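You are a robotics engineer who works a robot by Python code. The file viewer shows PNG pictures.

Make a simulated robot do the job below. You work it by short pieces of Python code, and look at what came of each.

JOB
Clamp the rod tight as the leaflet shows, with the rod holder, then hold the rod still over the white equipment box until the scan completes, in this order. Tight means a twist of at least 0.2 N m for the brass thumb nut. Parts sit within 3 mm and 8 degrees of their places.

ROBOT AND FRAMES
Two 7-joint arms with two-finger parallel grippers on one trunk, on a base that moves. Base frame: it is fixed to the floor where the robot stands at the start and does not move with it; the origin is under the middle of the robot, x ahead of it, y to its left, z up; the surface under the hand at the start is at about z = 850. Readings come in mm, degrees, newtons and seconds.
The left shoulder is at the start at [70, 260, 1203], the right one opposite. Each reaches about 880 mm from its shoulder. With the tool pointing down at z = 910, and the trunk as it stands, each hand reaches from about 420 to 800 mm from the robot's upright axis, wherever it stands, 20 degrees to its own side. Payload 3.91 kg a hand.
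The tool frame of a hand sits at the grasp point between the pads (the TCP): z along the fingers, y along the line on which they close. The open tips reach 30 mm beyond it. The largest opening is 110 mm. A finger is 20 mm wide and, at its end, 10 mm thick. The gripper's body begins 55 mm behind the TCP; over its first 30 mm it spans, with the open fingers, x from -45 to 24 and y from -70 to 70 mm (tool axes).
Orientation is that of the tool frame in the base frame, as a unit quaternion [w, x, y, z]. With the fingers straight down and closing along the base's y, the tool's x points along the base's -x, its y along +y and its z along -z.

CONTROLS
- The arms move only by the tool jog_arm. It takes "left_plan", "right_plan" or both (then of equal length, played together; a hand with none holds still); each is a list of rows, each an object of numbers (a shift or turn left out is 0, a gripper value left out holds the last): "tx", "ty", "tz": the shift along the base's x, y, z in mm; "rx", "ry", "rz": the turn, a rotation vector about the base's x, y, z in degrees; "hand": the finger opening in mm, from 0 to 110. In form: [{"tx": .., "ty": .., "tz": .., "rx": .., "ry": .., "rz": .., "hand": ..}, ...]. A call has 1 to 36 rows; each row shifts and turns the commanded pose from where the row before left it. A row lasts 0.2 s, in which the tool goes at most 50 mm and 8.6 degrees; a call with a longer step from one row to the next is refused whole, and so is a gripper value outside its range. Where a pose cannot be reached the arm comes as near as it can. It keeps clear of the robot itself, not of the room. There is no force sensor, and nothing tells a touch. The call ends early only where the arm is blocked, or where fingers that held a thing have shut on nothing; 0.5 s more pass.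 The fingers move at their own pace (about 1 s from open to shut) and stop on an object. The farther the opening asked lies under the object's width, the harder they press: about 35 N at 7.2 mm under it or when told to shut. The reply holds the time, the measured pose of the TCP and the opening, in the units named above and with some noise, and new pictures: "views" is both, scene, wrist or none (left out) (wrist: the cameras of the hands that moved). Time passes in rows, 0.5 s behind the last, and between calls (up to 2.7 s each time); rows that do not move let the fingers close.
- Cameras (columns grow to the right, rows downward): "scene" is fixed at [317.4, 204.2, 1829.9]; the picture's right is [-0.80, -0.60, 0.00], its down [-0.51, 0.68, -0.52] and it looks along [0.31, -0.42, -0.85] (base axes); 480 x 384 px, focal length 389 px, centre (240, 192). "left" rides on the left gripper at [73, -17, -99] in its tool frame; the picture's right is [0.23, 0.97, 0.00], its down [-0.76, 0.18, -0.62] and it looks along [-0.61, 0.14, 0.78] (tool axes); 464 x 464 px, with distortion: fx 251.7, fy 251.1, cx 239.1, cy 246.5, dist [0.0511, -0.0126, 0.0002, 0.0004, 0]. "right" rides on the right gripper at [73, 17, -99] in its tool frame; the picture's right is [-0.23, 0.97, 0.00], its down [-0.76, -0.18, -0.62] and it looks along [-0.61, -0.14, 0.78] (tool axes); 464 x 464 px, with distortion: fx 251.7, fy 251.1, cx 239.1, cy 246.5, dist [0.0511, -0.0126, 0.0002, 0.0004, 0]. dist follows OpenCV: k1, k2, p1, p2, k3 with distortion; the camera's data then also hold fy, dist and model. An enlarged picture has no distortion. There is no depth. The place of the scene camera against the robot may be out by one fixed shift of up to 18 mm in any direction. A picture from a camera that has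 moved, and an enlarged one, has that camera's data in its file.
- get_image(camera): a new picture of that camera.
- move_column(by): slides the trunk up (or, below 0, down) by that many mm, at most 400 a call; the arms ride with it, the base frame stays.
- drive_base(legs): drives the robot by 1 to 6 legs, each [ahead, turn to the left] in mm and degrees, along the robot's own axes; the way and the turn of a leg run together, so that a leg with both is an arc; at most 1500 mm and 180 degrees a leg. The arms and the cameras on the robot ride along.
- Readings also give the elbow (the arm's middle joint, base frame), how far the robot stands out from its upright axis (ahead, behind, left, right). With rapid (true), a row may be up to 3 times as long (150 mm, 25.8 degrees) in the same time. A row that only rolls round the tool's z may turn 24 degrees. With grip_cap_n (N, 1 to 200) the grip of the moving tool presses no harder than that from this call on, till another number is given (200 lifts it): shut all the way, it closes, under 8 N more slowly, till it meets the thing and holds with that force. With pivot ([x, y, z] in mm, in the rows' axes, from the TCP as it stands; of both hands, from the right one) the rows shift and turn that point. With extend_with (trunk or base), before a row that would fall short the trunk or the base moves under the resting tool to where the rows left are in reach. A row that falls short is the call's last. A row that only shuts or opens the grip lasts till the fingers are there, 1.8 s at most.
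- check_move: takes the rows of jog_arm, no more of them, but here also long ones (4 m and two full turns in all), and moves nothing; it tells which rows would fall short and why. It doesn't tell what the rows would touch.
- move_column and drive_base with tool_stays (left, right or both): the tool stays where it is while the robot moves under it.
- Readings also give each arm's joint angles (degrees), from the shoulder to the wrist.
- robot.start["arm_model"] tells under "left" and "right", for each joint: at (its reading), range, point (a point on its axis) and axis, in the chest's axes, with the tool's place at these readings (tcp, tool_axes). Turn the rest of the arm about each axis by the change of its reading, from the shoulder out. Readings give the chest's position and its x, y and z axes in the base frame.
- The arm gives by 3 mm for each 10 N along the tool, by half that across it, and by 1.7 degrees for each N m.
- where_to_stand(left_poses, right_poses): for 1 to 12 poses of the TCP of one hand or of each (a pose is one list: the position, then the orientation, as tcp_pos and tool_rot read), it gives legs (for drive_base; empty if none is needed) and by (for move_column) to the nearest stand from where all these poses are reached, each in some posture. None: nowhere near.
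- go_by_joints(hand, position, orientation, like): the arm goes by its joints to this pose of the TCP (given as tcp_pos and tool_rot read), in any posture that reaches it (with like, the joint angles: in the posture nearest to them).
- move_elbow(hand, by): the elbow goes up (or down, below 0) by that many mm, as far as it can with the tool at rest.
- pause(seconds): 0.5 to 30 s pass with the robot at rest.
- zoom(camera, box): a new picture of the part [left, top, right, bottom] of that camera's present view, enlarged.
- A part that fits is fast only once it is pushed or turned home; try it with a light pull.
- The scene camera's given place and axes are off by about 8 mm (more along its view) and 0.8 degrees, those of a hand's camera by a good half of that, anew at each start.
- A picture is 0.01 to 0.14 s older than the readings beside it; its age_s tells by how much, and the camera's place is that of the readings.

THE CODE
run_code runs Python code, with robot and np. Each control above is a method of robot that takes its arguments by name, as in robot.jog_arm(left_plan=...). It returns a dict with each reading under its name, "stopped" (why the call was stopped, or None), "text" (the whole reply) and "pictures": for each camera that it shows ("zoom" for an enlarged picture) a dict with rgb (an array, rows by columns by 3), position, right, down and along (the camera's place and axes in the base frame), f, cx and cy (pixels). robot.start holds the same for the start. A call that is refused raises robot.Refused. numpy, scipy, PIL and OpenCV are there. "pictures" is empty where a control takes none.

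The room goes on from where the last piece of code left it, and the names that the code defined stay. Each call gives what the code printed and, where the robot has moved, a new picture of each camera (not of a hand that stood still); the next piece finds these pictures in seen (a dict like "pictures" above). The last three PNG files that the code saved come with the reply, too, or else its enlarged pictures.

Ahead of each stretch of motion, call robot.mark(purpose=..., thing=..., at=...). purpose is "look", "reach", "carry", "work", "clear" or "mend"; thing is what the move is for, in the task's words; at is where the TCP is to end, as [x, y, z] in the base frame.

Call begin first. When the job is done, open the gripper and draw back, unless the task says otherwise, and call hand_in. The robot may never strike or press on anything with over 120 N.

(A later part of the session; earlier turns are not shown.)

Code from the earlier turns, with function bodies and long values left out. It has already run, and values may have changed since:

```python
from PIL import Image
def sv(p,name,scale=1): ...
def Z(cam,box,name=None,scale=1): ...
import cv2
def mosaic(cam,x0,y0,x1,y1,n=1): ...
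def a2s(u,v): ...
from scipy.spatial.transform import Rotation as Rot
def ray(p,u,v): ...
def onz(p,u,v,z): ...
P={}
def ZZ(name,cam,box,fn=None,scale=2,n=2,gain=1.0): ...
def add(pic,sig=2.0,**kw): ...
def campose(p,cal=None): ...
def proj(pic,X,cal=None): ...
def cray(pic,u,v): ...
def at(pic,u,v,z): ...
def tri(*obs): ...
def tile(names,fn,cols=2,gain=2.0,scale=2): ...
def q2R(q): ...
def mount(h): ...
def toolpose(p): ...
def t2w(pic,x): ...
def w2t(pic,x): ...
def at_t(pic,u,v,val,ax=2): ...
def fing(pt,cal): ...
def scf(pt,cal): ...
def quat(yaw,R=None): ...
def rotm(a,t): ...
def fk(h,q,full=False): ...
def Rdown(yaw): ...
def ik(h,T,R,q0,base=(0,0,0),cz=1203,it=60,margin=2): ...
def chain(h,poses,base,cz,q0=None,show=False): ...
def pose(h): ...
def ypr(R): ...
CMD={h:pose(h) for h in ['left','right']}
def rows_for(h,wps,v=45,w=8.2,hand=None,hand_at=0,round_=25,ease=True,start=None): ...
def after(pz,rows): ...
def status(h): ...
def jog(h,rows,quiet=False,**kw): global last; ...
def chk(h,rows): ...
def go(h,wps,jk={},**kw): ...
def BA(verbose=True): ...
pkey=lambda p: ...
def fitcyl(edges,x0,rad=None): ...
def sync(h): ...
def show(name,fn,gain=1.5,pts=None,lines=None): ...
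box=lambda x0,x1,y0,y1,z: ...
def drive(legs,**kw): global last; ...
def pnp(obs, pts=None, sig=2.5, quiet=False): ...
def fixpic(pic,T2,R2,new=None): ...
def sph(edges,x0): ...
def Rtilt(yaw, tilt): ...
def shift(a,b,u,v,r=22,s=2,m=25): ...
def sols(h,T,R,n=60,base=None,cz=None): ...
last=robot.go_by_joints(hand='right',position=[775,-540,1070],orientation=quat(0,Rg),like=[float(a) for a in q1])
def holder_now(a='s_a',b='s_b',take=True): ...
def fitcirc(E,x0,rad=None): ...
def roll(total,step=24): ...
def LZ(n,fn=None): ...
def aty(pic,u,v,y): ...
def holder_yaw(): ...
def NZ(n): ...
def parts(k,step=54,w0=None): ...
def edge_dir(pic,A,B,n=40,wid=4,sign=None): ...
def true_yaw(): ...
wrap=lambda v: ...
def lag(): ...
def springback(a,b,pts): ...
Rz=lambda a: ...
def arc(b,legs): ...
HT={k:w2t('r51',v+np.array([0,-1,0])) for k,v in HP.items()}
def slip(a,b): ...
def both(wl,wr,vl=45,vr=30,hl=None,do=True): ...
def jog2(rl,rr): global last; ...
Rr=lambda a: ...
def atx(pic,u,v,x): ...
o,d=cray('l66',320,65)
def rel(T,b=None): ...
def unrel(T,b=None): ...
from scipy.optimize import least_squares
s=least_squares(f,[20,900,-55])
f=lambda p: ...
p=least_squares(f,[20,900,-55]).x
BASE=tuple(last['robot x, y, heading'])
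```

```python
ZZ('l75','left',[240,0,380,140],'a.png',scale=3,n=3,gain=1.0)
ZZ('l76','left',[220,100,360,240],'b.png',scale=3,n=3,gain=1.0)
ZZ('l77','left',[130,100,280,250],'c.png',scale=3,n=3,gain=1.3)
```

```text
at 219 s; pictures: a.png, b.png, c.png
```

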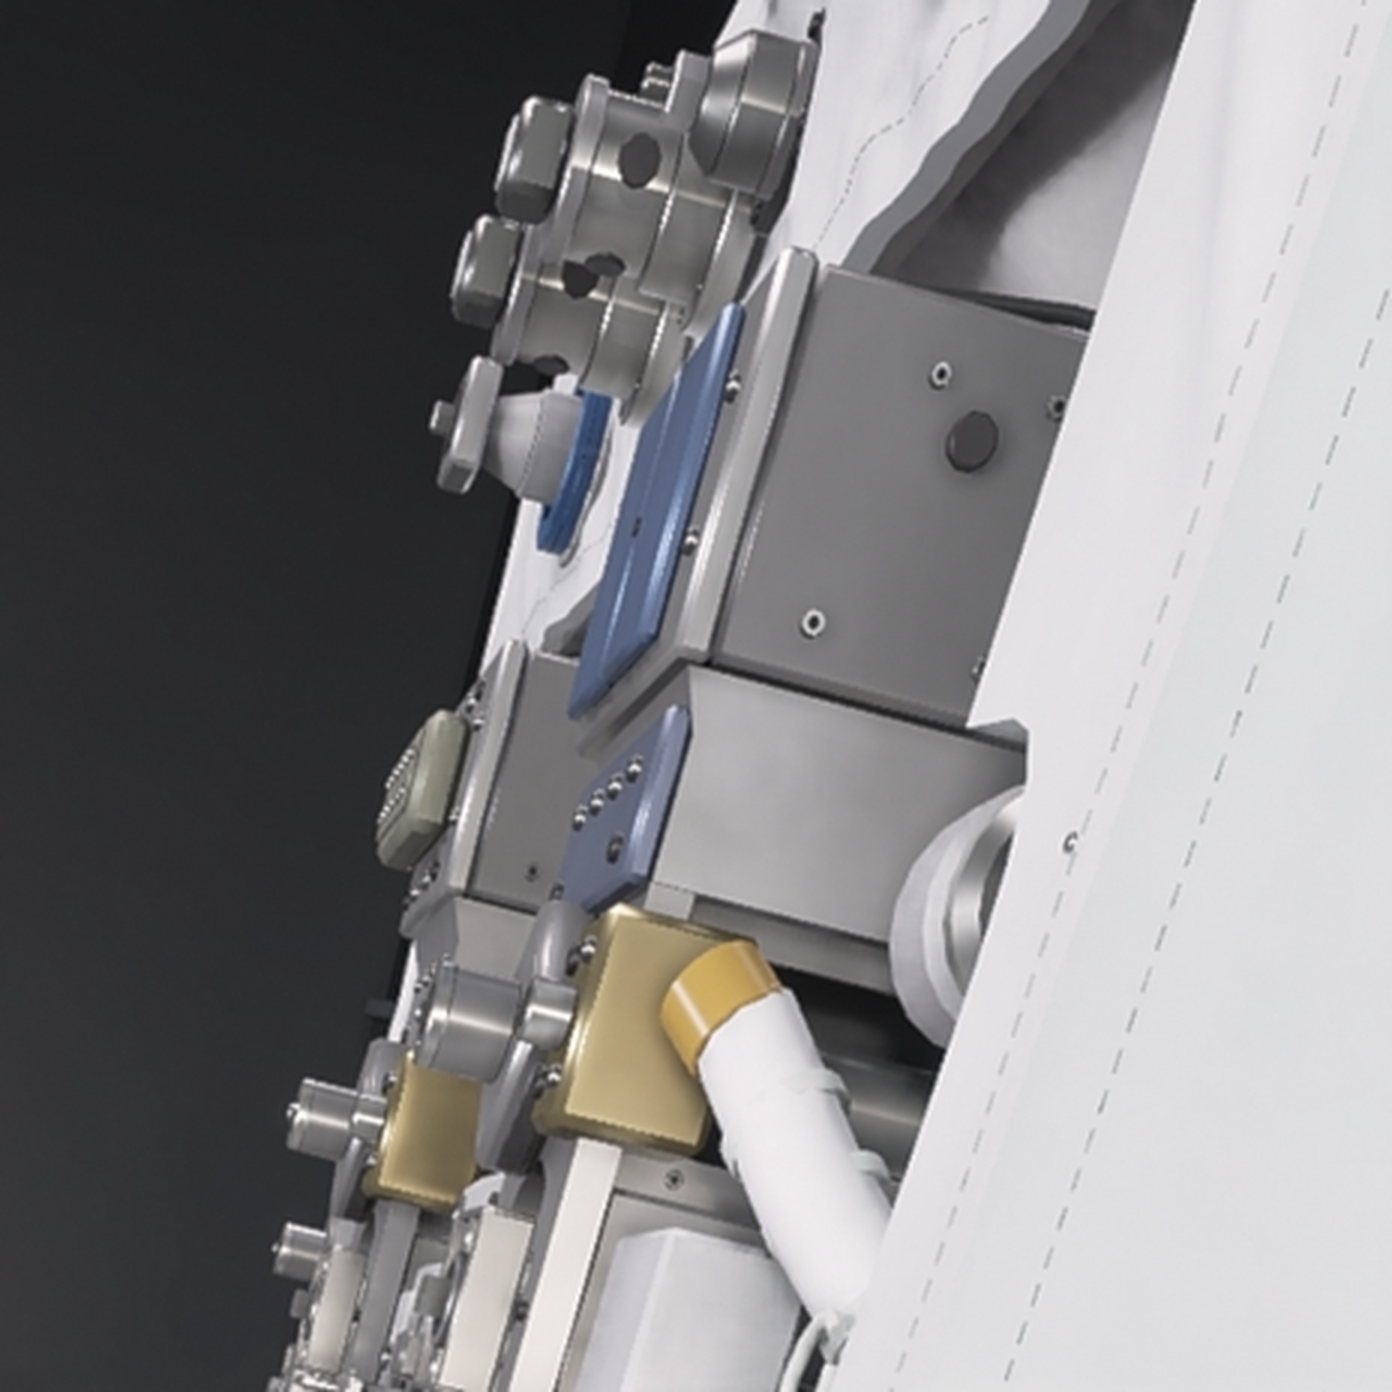

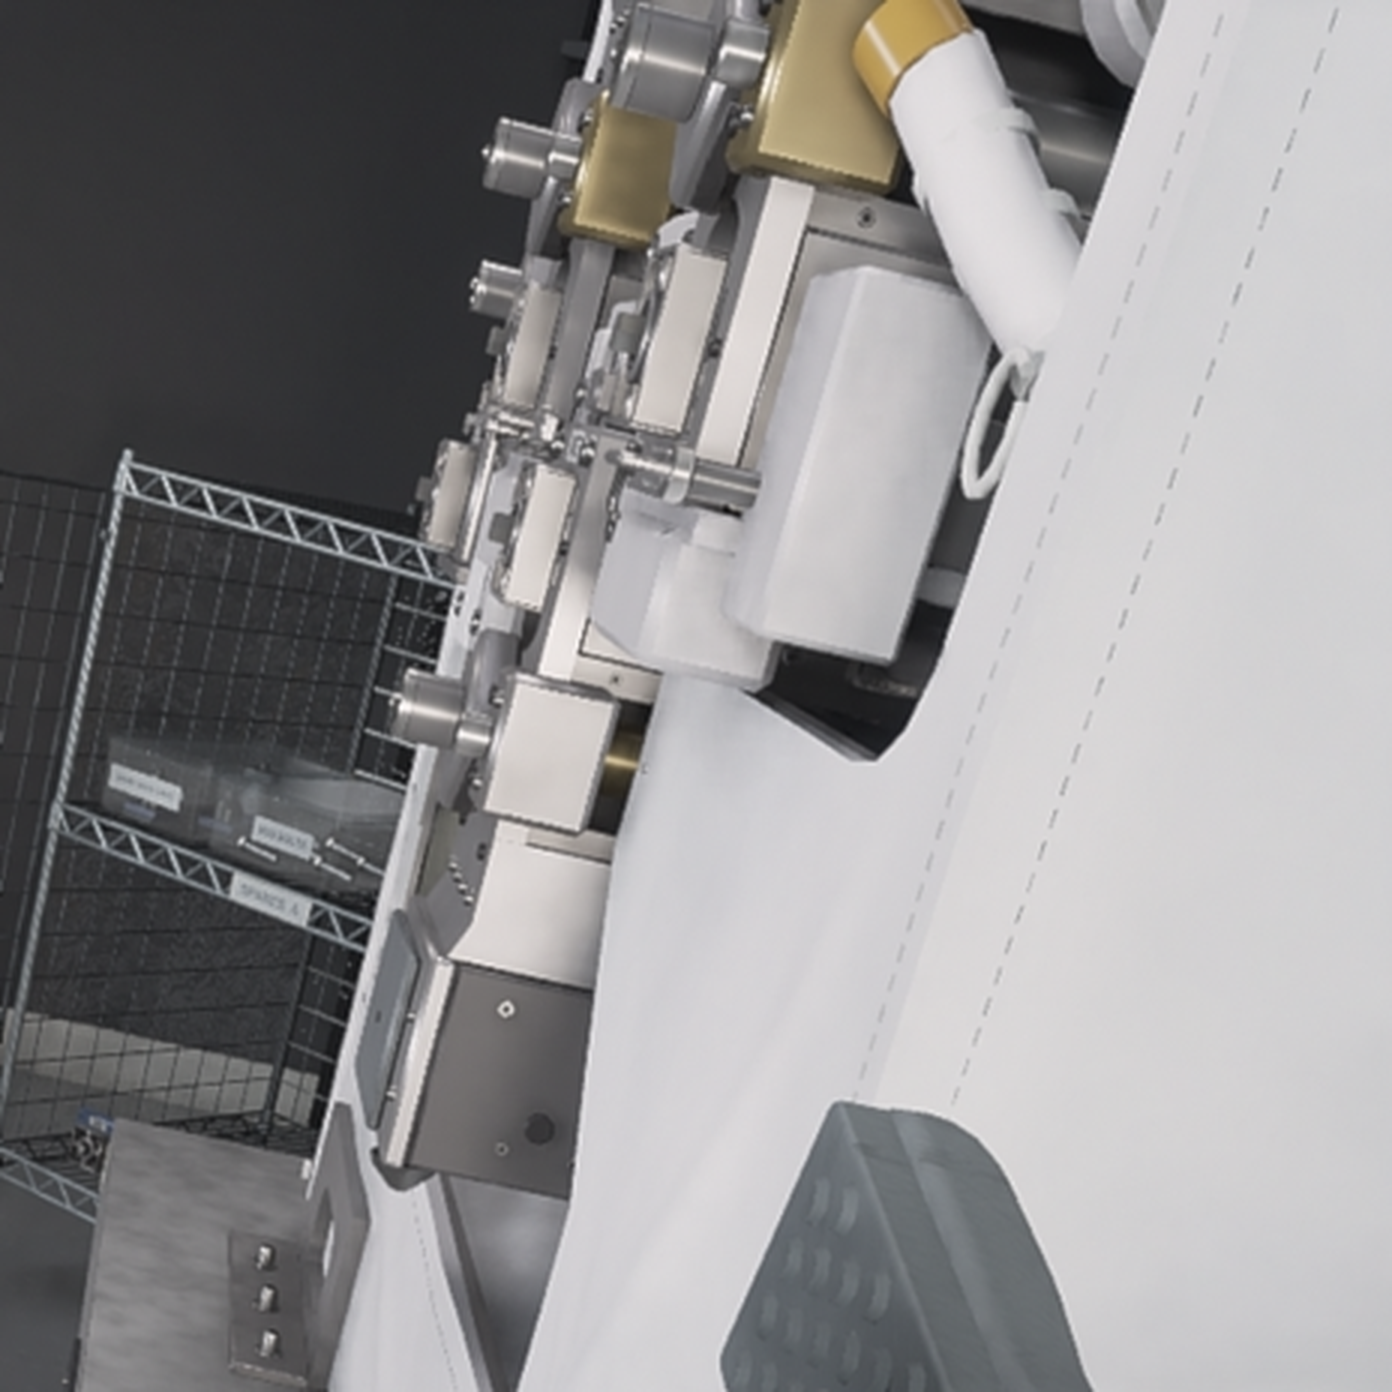

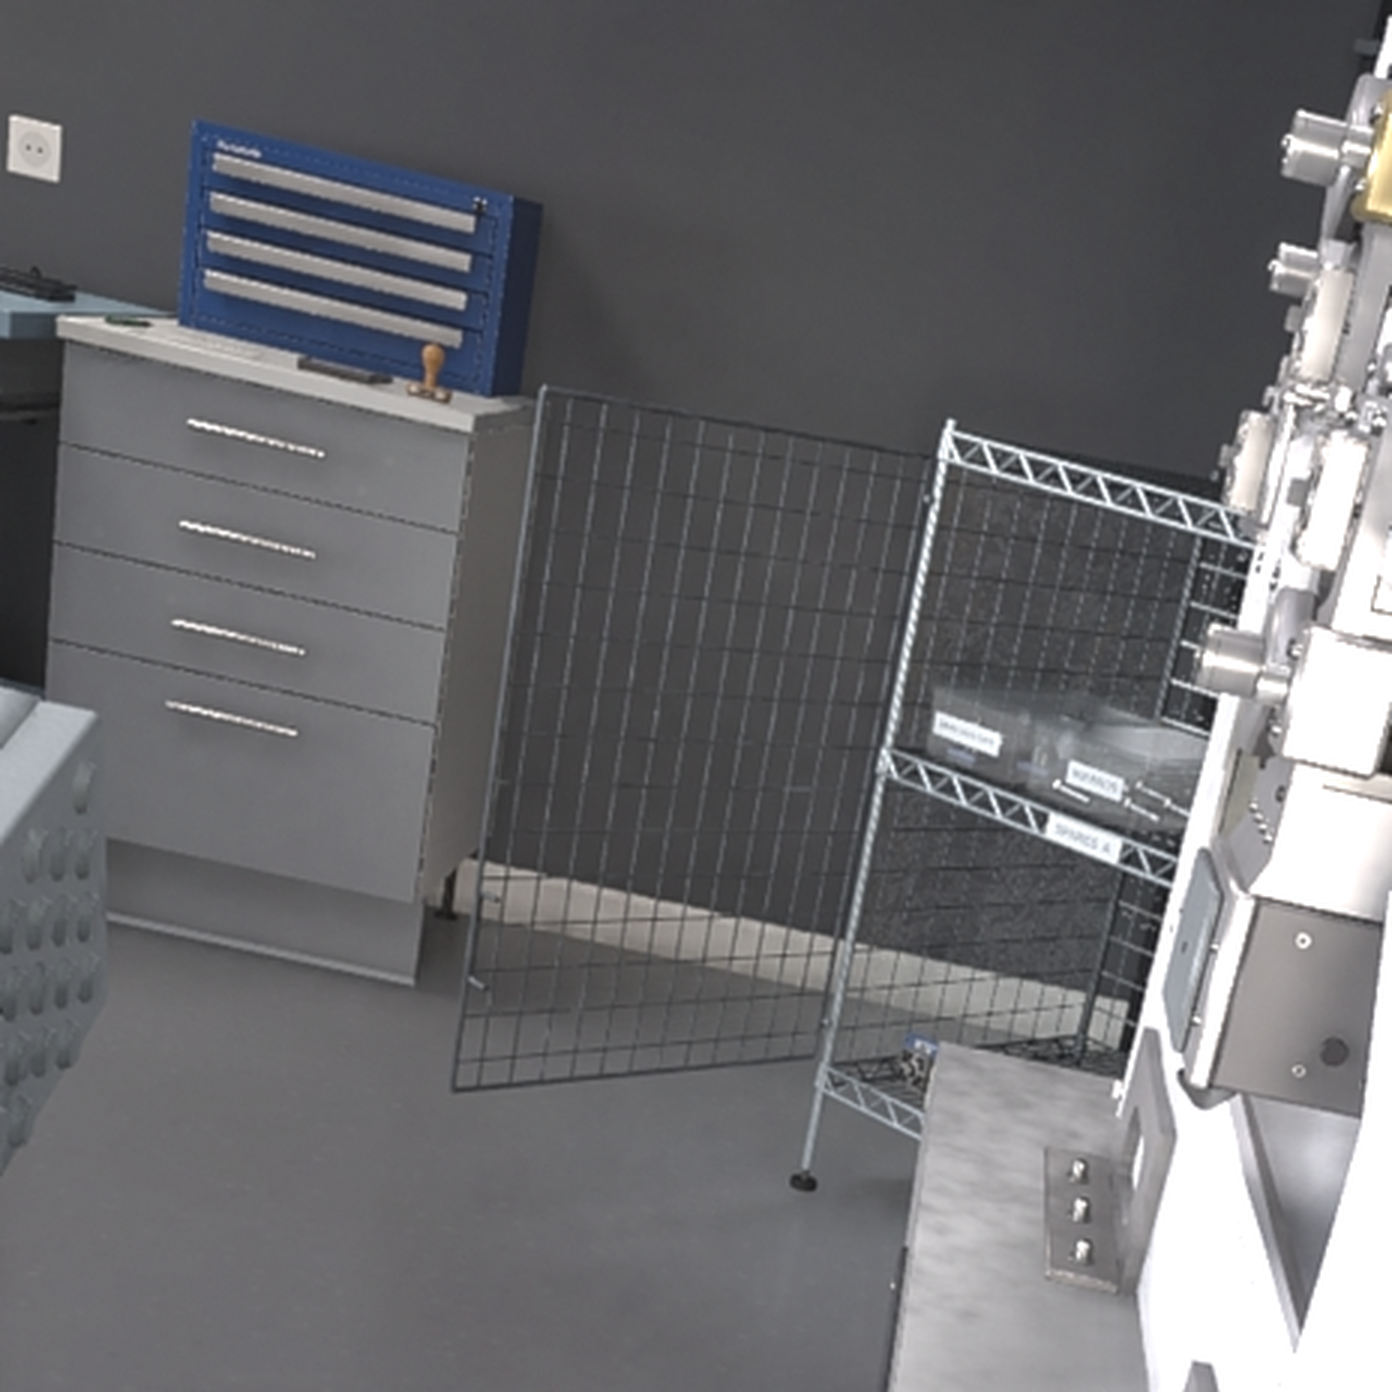

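```python
print(last['trunk travel left (down, up)'])
robot.mark(purpose='carry',thing='rod holder with the rod, up over the white equipment box',at=[float(v) for v in rel([545,-200,1790]).round()])
last=robot.move_column(by=float(last['trunk travel left (down, up)'][1])-1); sync('left');sync('right');print(last['stopped'],last['chest position'],last['trunk travel left (down, up)'])
BASE=tuple(last['robot x, y, heading']);CZ=last['chest position'][2];H=BASE[2]
print(BASE,unrel(CMD['right'][0]),unrel(CMD['left'][0]))
for mid,T,y,tl in [([560,-170,1480],[545,-200,1790],180,49),([560,-200,1480],[530,-230,1800],180,49),([560,-170,1480],[545,-200,1800],185,54)]:
    rr=rows_for('right',[(rel(mid),Rtilt(H+y,49)),(rel(T),Rtilt(H+y,tl))],v=40);print(T,len(rr),chk('right',rr))
for mid,T,y,tl in [([520,270,1550],[420,200,1850],135,90),([520,270,1550],[450,200,1830],150,90),([520,270,1550],[480,180,1820],120,90)]:
    rl=rows_for('left',[(rel(mid),Rtilt(H+(y+180)/2,98)),(rel(T),Rtilt(H+y,tl))],v=40);print(T,len(rl),chk('left',rl))
```

```text
[-792.0, 148.0]
None [-1237.3, -1595.6, 1428.1] [-939.0, 1.0]
(-1234.7, -1595.3, -176.7) [ 567.62 -107.73 1173.78] [ 562.46  296.29 1275.53]
[545, -200, 1790] 17 True
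[530, -230, 1800] 18 True
[545, -200, 1800] 17 True
[420, 200, 1850] 17 True
[450, 200, 1830] 16 True
[480, 180, 1820] 16 True
at 222 s; pictures: scene, right, left
```

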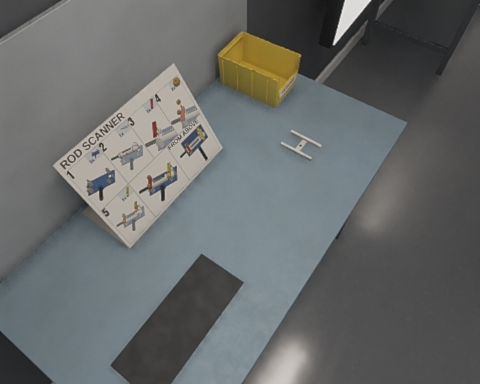

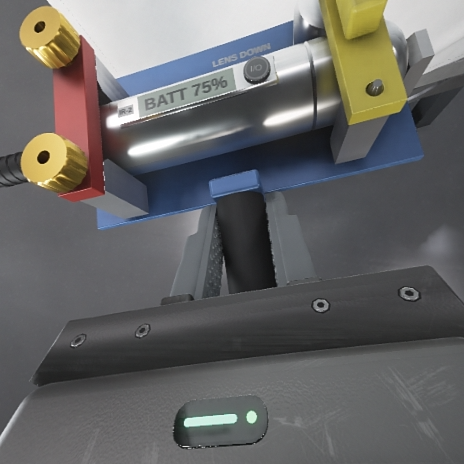

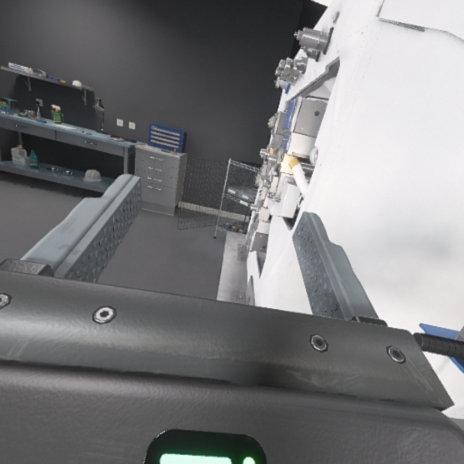

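```python
LOW={h:(unrel(CMD[h][0]),Rot.from_euler('z',-H,degrees=True).as_matrix()@CMD[h][1]) for h in CMD}
rl,rr,t=both([(rel([520,270,1550]),Rtilt(H+162,98)),(rel([420,200,1850]),Rtilt(H+143,90))],[(rel([560,-180,1480]),Rtilt(H+180,49)),(rel([535,-220,1800]),Rtilt(H+180,49))],vl=38,vr=38)
if 'short' not in t:
    jog2(rl,rr)
    ZZ('r59','right',[60,0,400,340],scale=3,n=2);slip('r51','r59')
    ZZ('l78','left',[0,0,464,300],'a.png',scale=3,n=2,gain=1.0)
    print(unrel(last['left_elbow']),unrel(last['right_elbow']))
```

```text
18 every row is in reach
left cmd [-1642.49 -1819.15  1850.  ] [-33.7  90.   90. ] | cam [-1643.74 -1819.28  1850.55] [-33.6   90.06  90.04] | read [-1642.9 -1819.4  1849. ] w 90.3 q [150  47 -70 101 -63   5 -43] t 227.0
right cmd [-1781.48 -1406.46  1800.  ] [ 3.3  -3.79 48.95] | cam [-1781.03 -1406.56  1799.4 ] [ 3.19 -3.51 49.08] | read [-1781.5 -1405.1  1799.1] w 28.0 q [ 166    8 -128   53  -80   41  -50] t 227.0
[565.0, 284.0, 596.0, 373.0] [-1399.8, -2125.1, 1675.7] [-1433.9, -1316.3, 1786.5] [-1235.3, -1594.5, 1424.7]
{'btn': (np.float64(-2.25), np.float64(3.0)), 'IR': (np.float64(9.75), np.float64(32.25)), 'pin': (np.float64(-3.75), np.float64(-3.0)), 'blk': (np.float64(60.0), np.float64(-6.75)), 'pl': (np.float64(1.5), np.float64(60.0)), 'red': (np.float64(3.75), np.float64(4.5))}
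[ 195.32  519.42 1675.7 ] [ 182.81 -290.   1786.5 ]
at 227 s; pictures: scene, right, left, a.png
```

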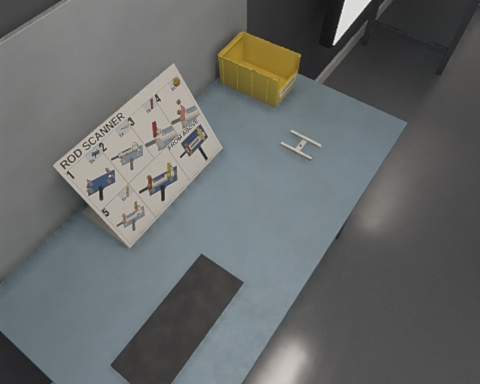

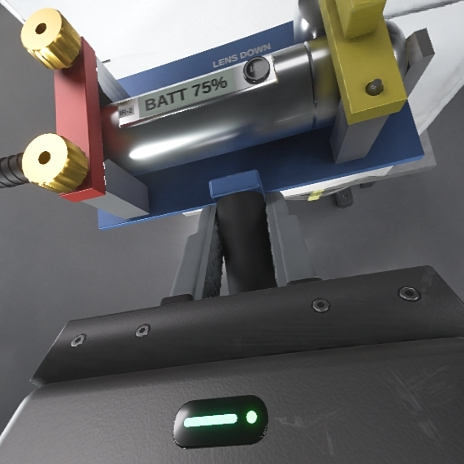

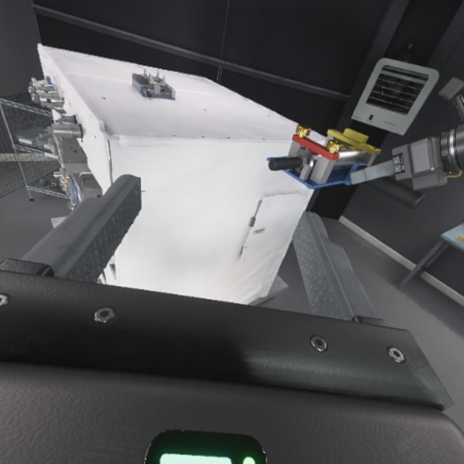

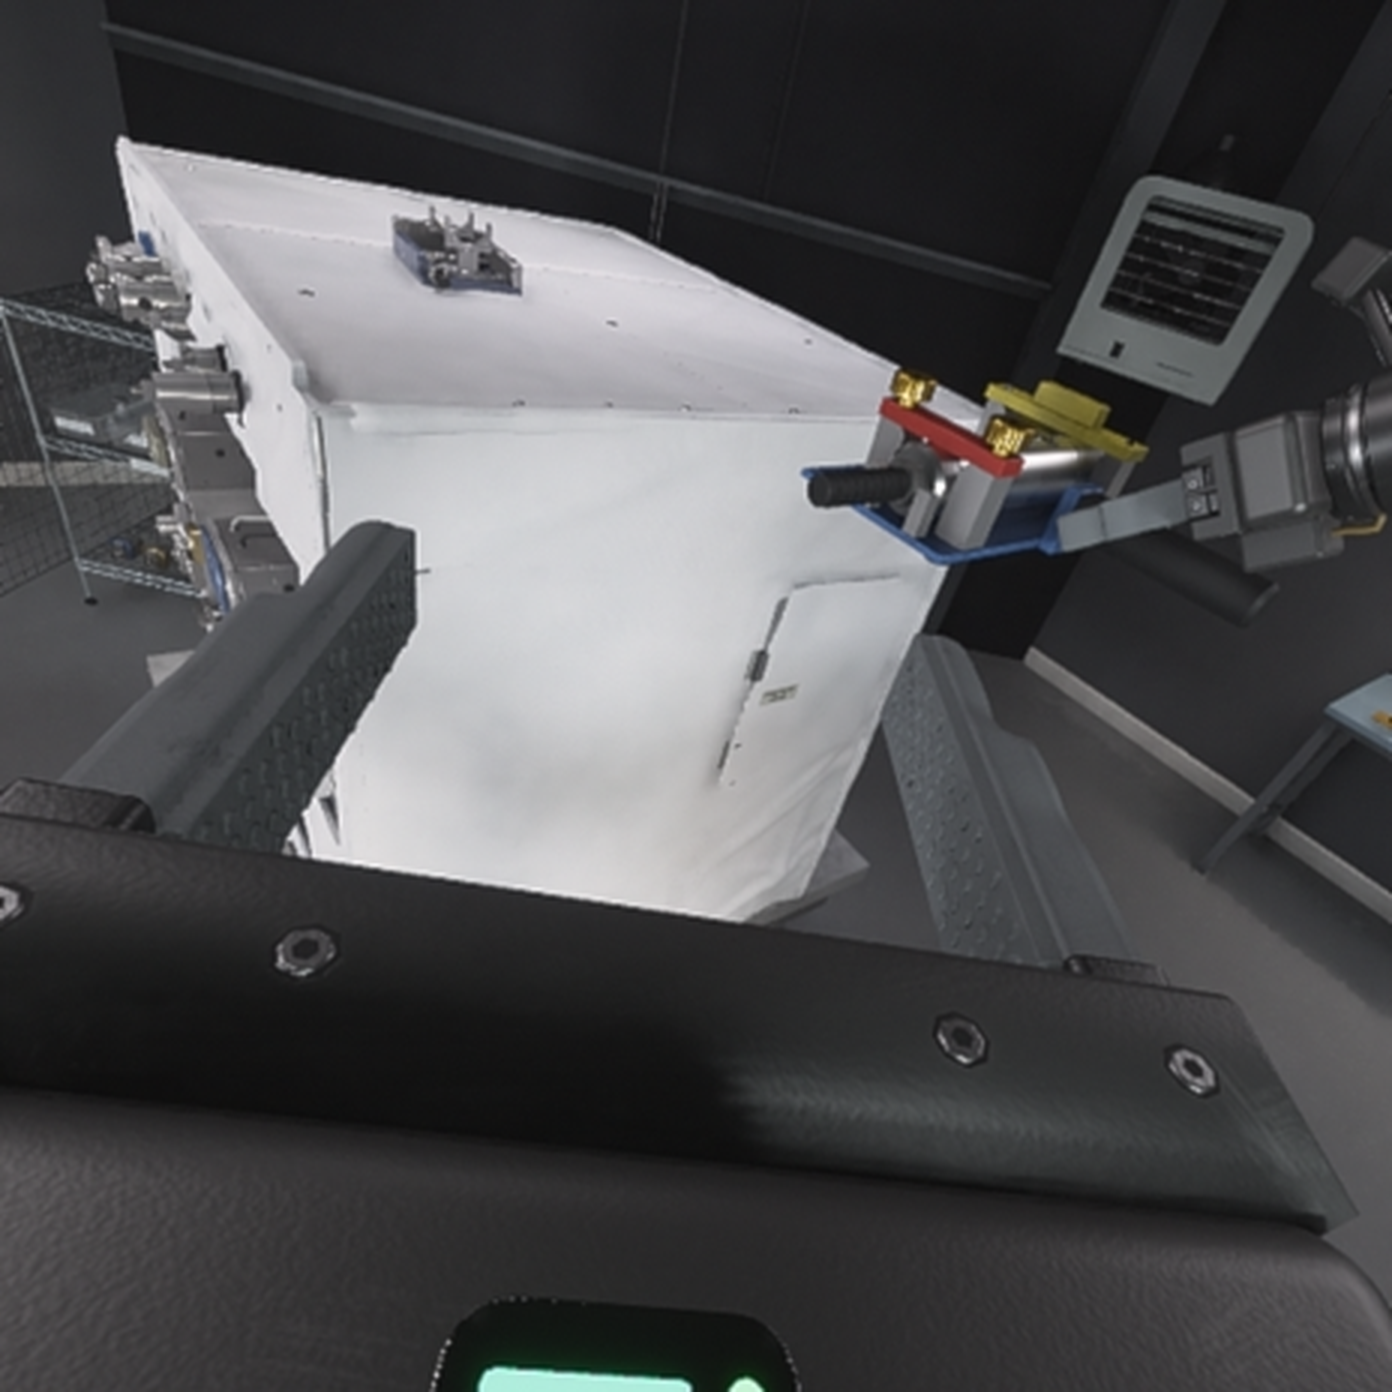

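```python
ZZ('l79','left',[70,50,190,170],'a.png',scale=3,n=3,gain=1.0)
ZZ('l80','left',[215,170,315,270],'b.png',scale=2,n=3,gain=1.0)
ZZ('r60','right',[270,120,450,260],'c.png',scale=2,n=3,gain=1.0)
print('fin',tri(('l71',375,211),('l78',300,364)),'corner',tri(('l71',348,237),('l78',318,407)),'seam',tri(('l71',404,515),('l78',429,571)),'label',tri(('l69',498,535),('l78',779,695)))
for uv in [(318,407),(600,415),(860,423),(435,290),(522,294),(395,250),(610,228),(122,150)]:
    X=at('l78',*uv,1700);print(uv,X.round(),unrel(X).round())
print('lens',unrel(t2w('r59',HT['hole'])))
```

```text
fin (array([-2255.6 , -1758.29,  1712.24]), [1.5, 1.5]) corner (array([-2224.23, -1755.47,  1690.42]), [3.22, 3.22]) seam (array([-2227.68, -1671.12,  1544.89]), [0.9, 0.9]) label (array([-2231.77, -1158.42,  1292.22]), [0.22, 0.22])
(318, 407) [-2204. -1757.  1700.] [ 977.  106. 1700.]
(600, 415) [-2207. -1526.  1700.] [ 966. -125. 1700.]
(860, 423) [-2208. -1200.  1700.] [ 949. -451. 1700.]
(435, 290) [-2596. -1546.  1700.] [1356. -127. 1700.]
(522, 294) [-2627. -1427.  1700.] [1381. -248. 1700.]
(395, 250) [-2787. -1537.  1700.] [1546. -148. 1700.]
(610, 228) [-3306.  -953.  1700.] [2031. -760. 1700.]
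(122, 150) [-3216. -1796.  1700.] [1990.   87. 1700.]
lens [ 654.78 -290.56 1768.55]
at 227 s; pictures: a.png, b.png, c.png
```

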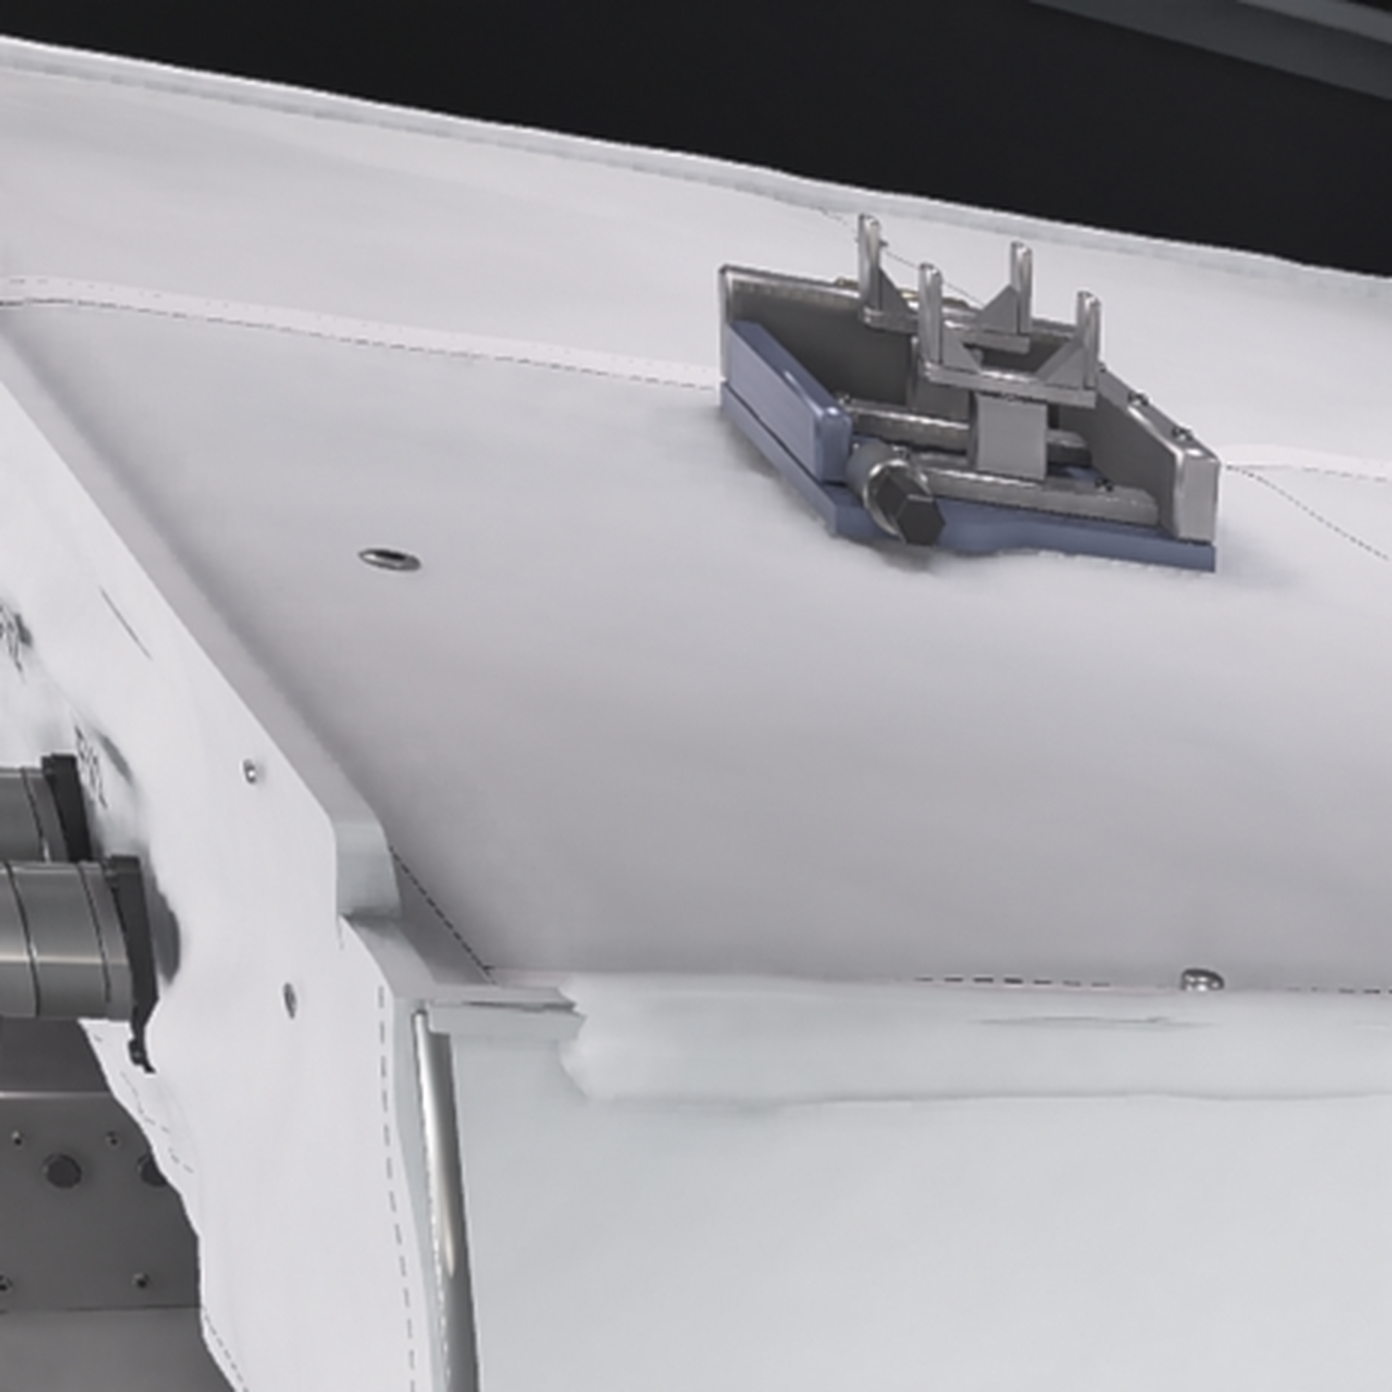

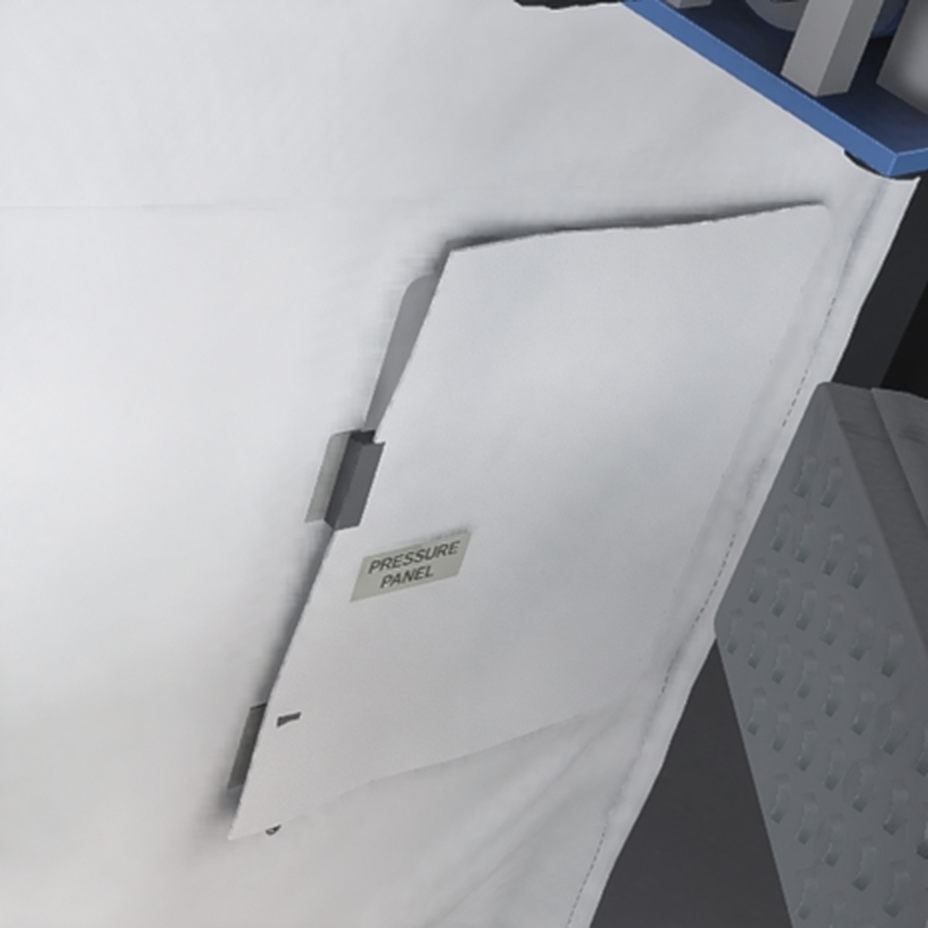

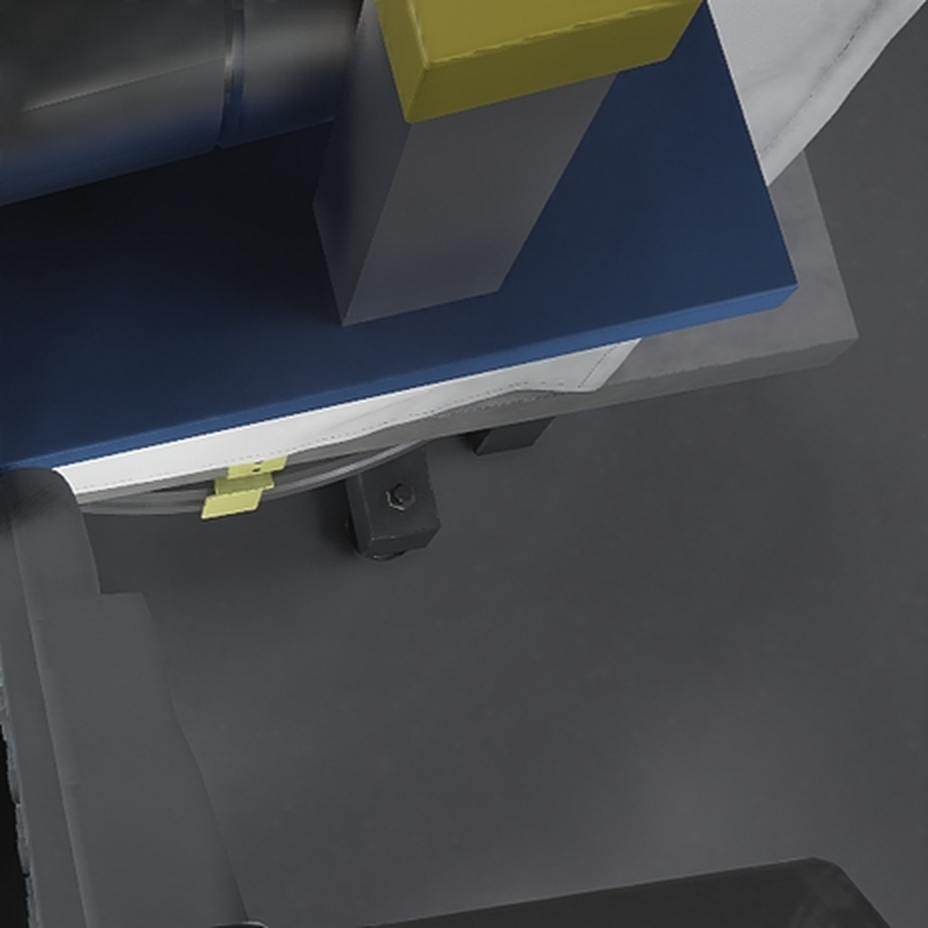

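```python
robot.mark(purpose='carry',thing='rod holder with the rod, over the white equipment box',at=[float(v) for v in rel([535+560,-220,1800]).round()])
drive([[560,0]])
BASE=tuple(last['robot x, y, heading']);H=BASE[2]
ZZ('r61','right',[100,20,300,160],'b.png',scale=2,n=1)
ZZ('l81','left',[0,0,464,300],'a.png',scale=3,n=2,gain=1.0)
```

```text
stopped None [-1802.1, -1627.9, -176.7] 231.1 scene at [ 317.4  204.2 1829.9]
at 231 s; pictures: scene, right, left, b.png, a.png
```

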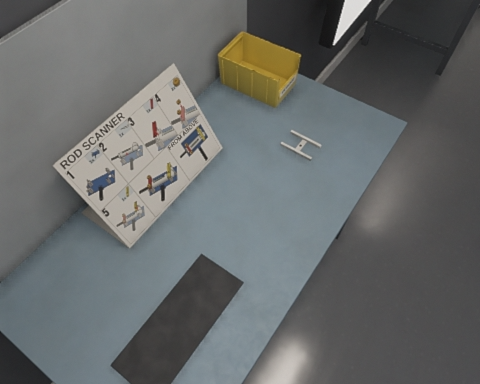

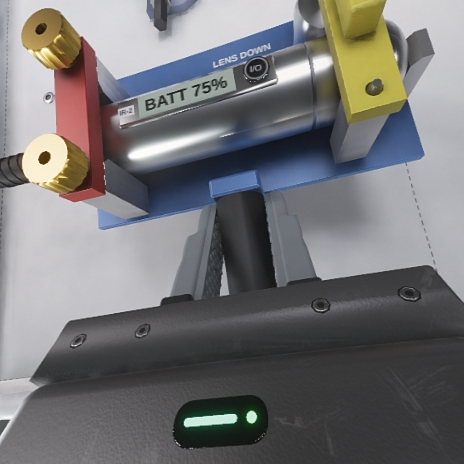

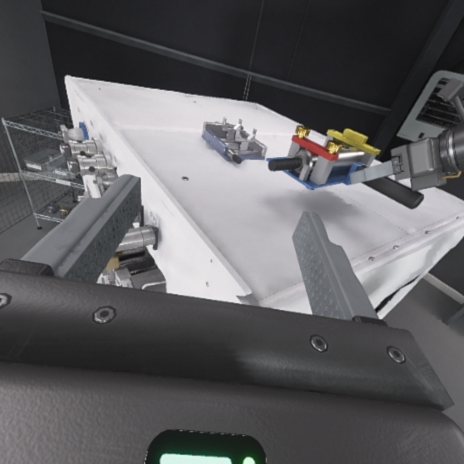

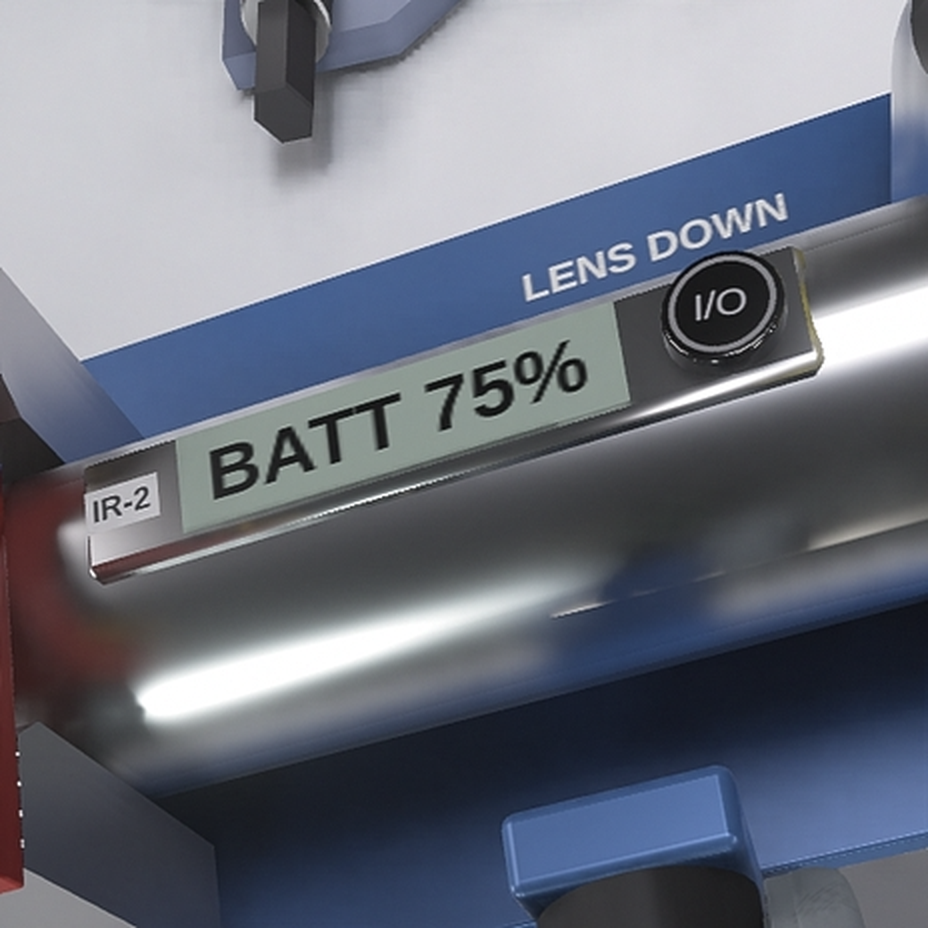

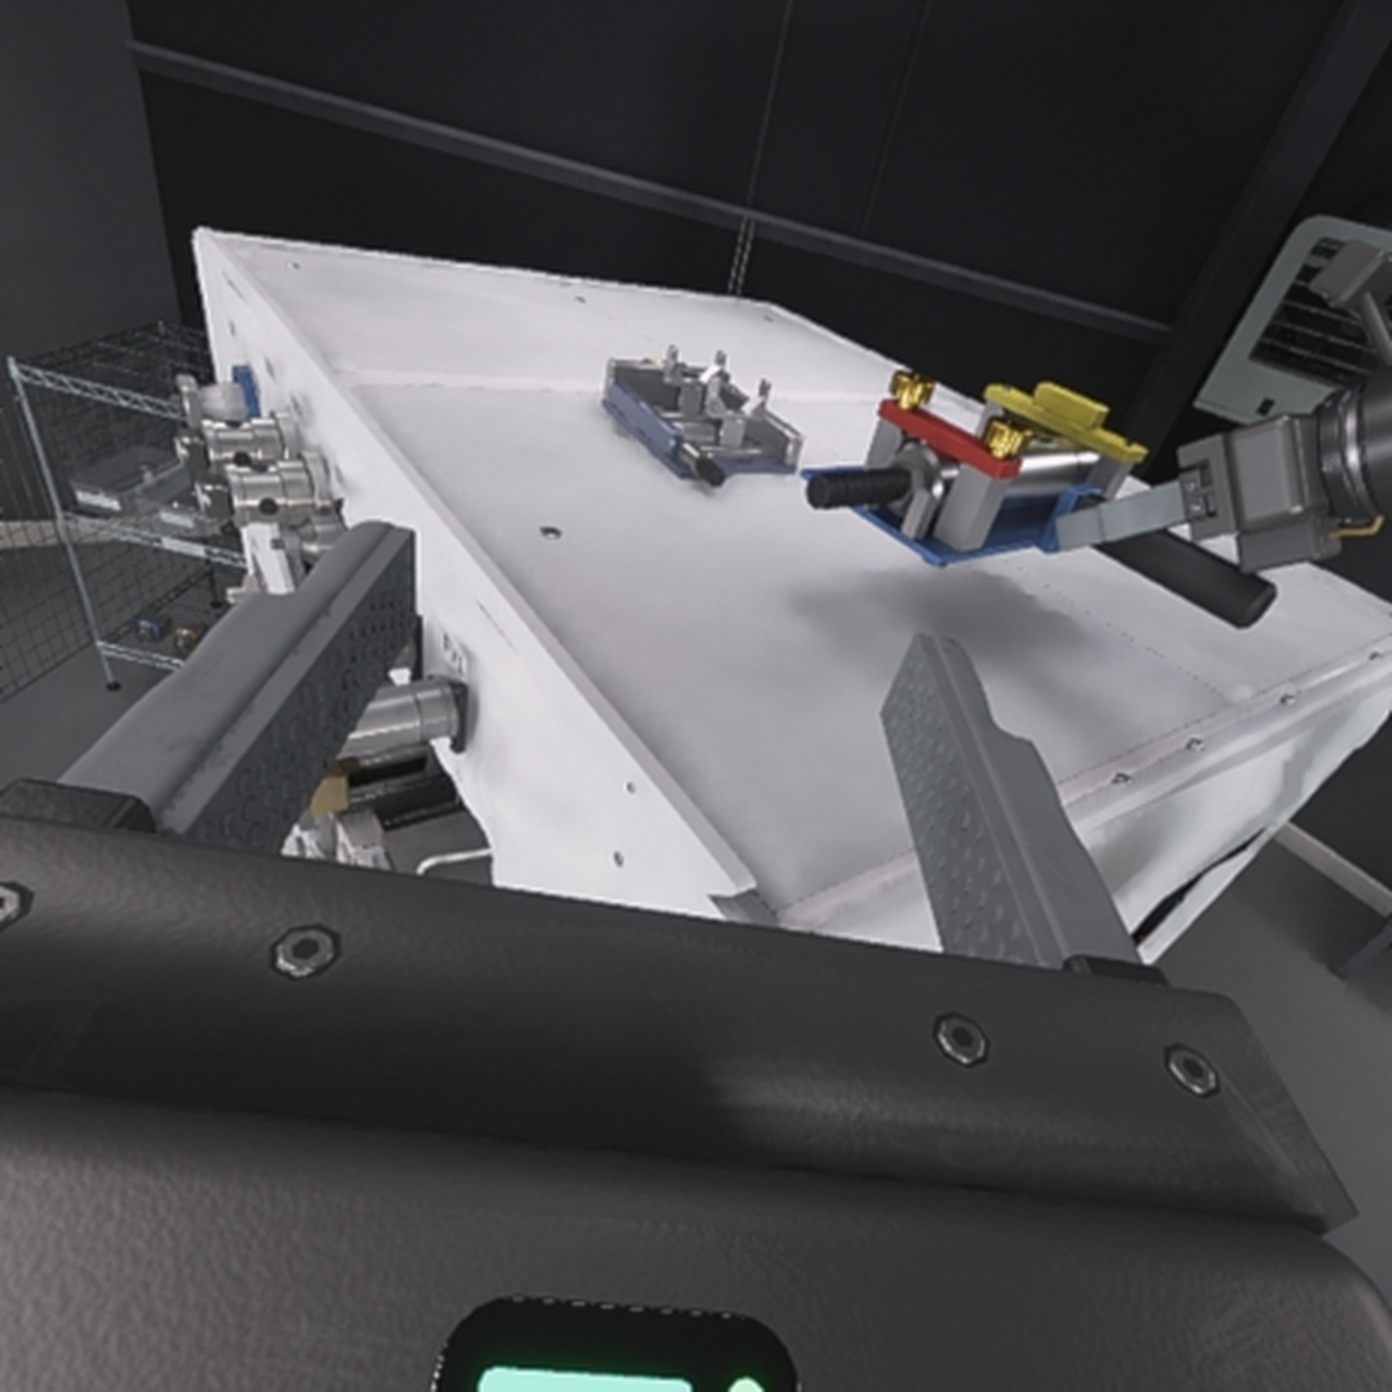

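```python
robot.mark(purpose='work',thing='rod held still over the white equipment box',at=[float(v) for v in CMD['right'][0].round()])
def watch(dts,fn='a.png'):
    global last
    ims=[]
    for dt in dts:
        last=robot.pause(seconds=dt)
        ZZ('w','right',[110,40,290,140],n=1)
        im=np.ascontiguousarray(P['w']['rgb'].astype('uint8'));cv2.putText(im,str(last['time']),(10,30),0,1,(255,0,0),2);ims.append(im)
    while len(ims)%3: ims.append(np.zeros_like(ims[0]))
    Image.fromarray(np.vstack([np.hstack(ims[i:i+3]) for i in range(0,len(ims),3)])).save(fn)
watch([1,1.5,2])
ZZ('l82','left',[250,100,440,240],'b.png',scale=3,n=2,gain=1.1)
```

```text
at 236 s; pictures: scene, right, left, a.png, b.png
```

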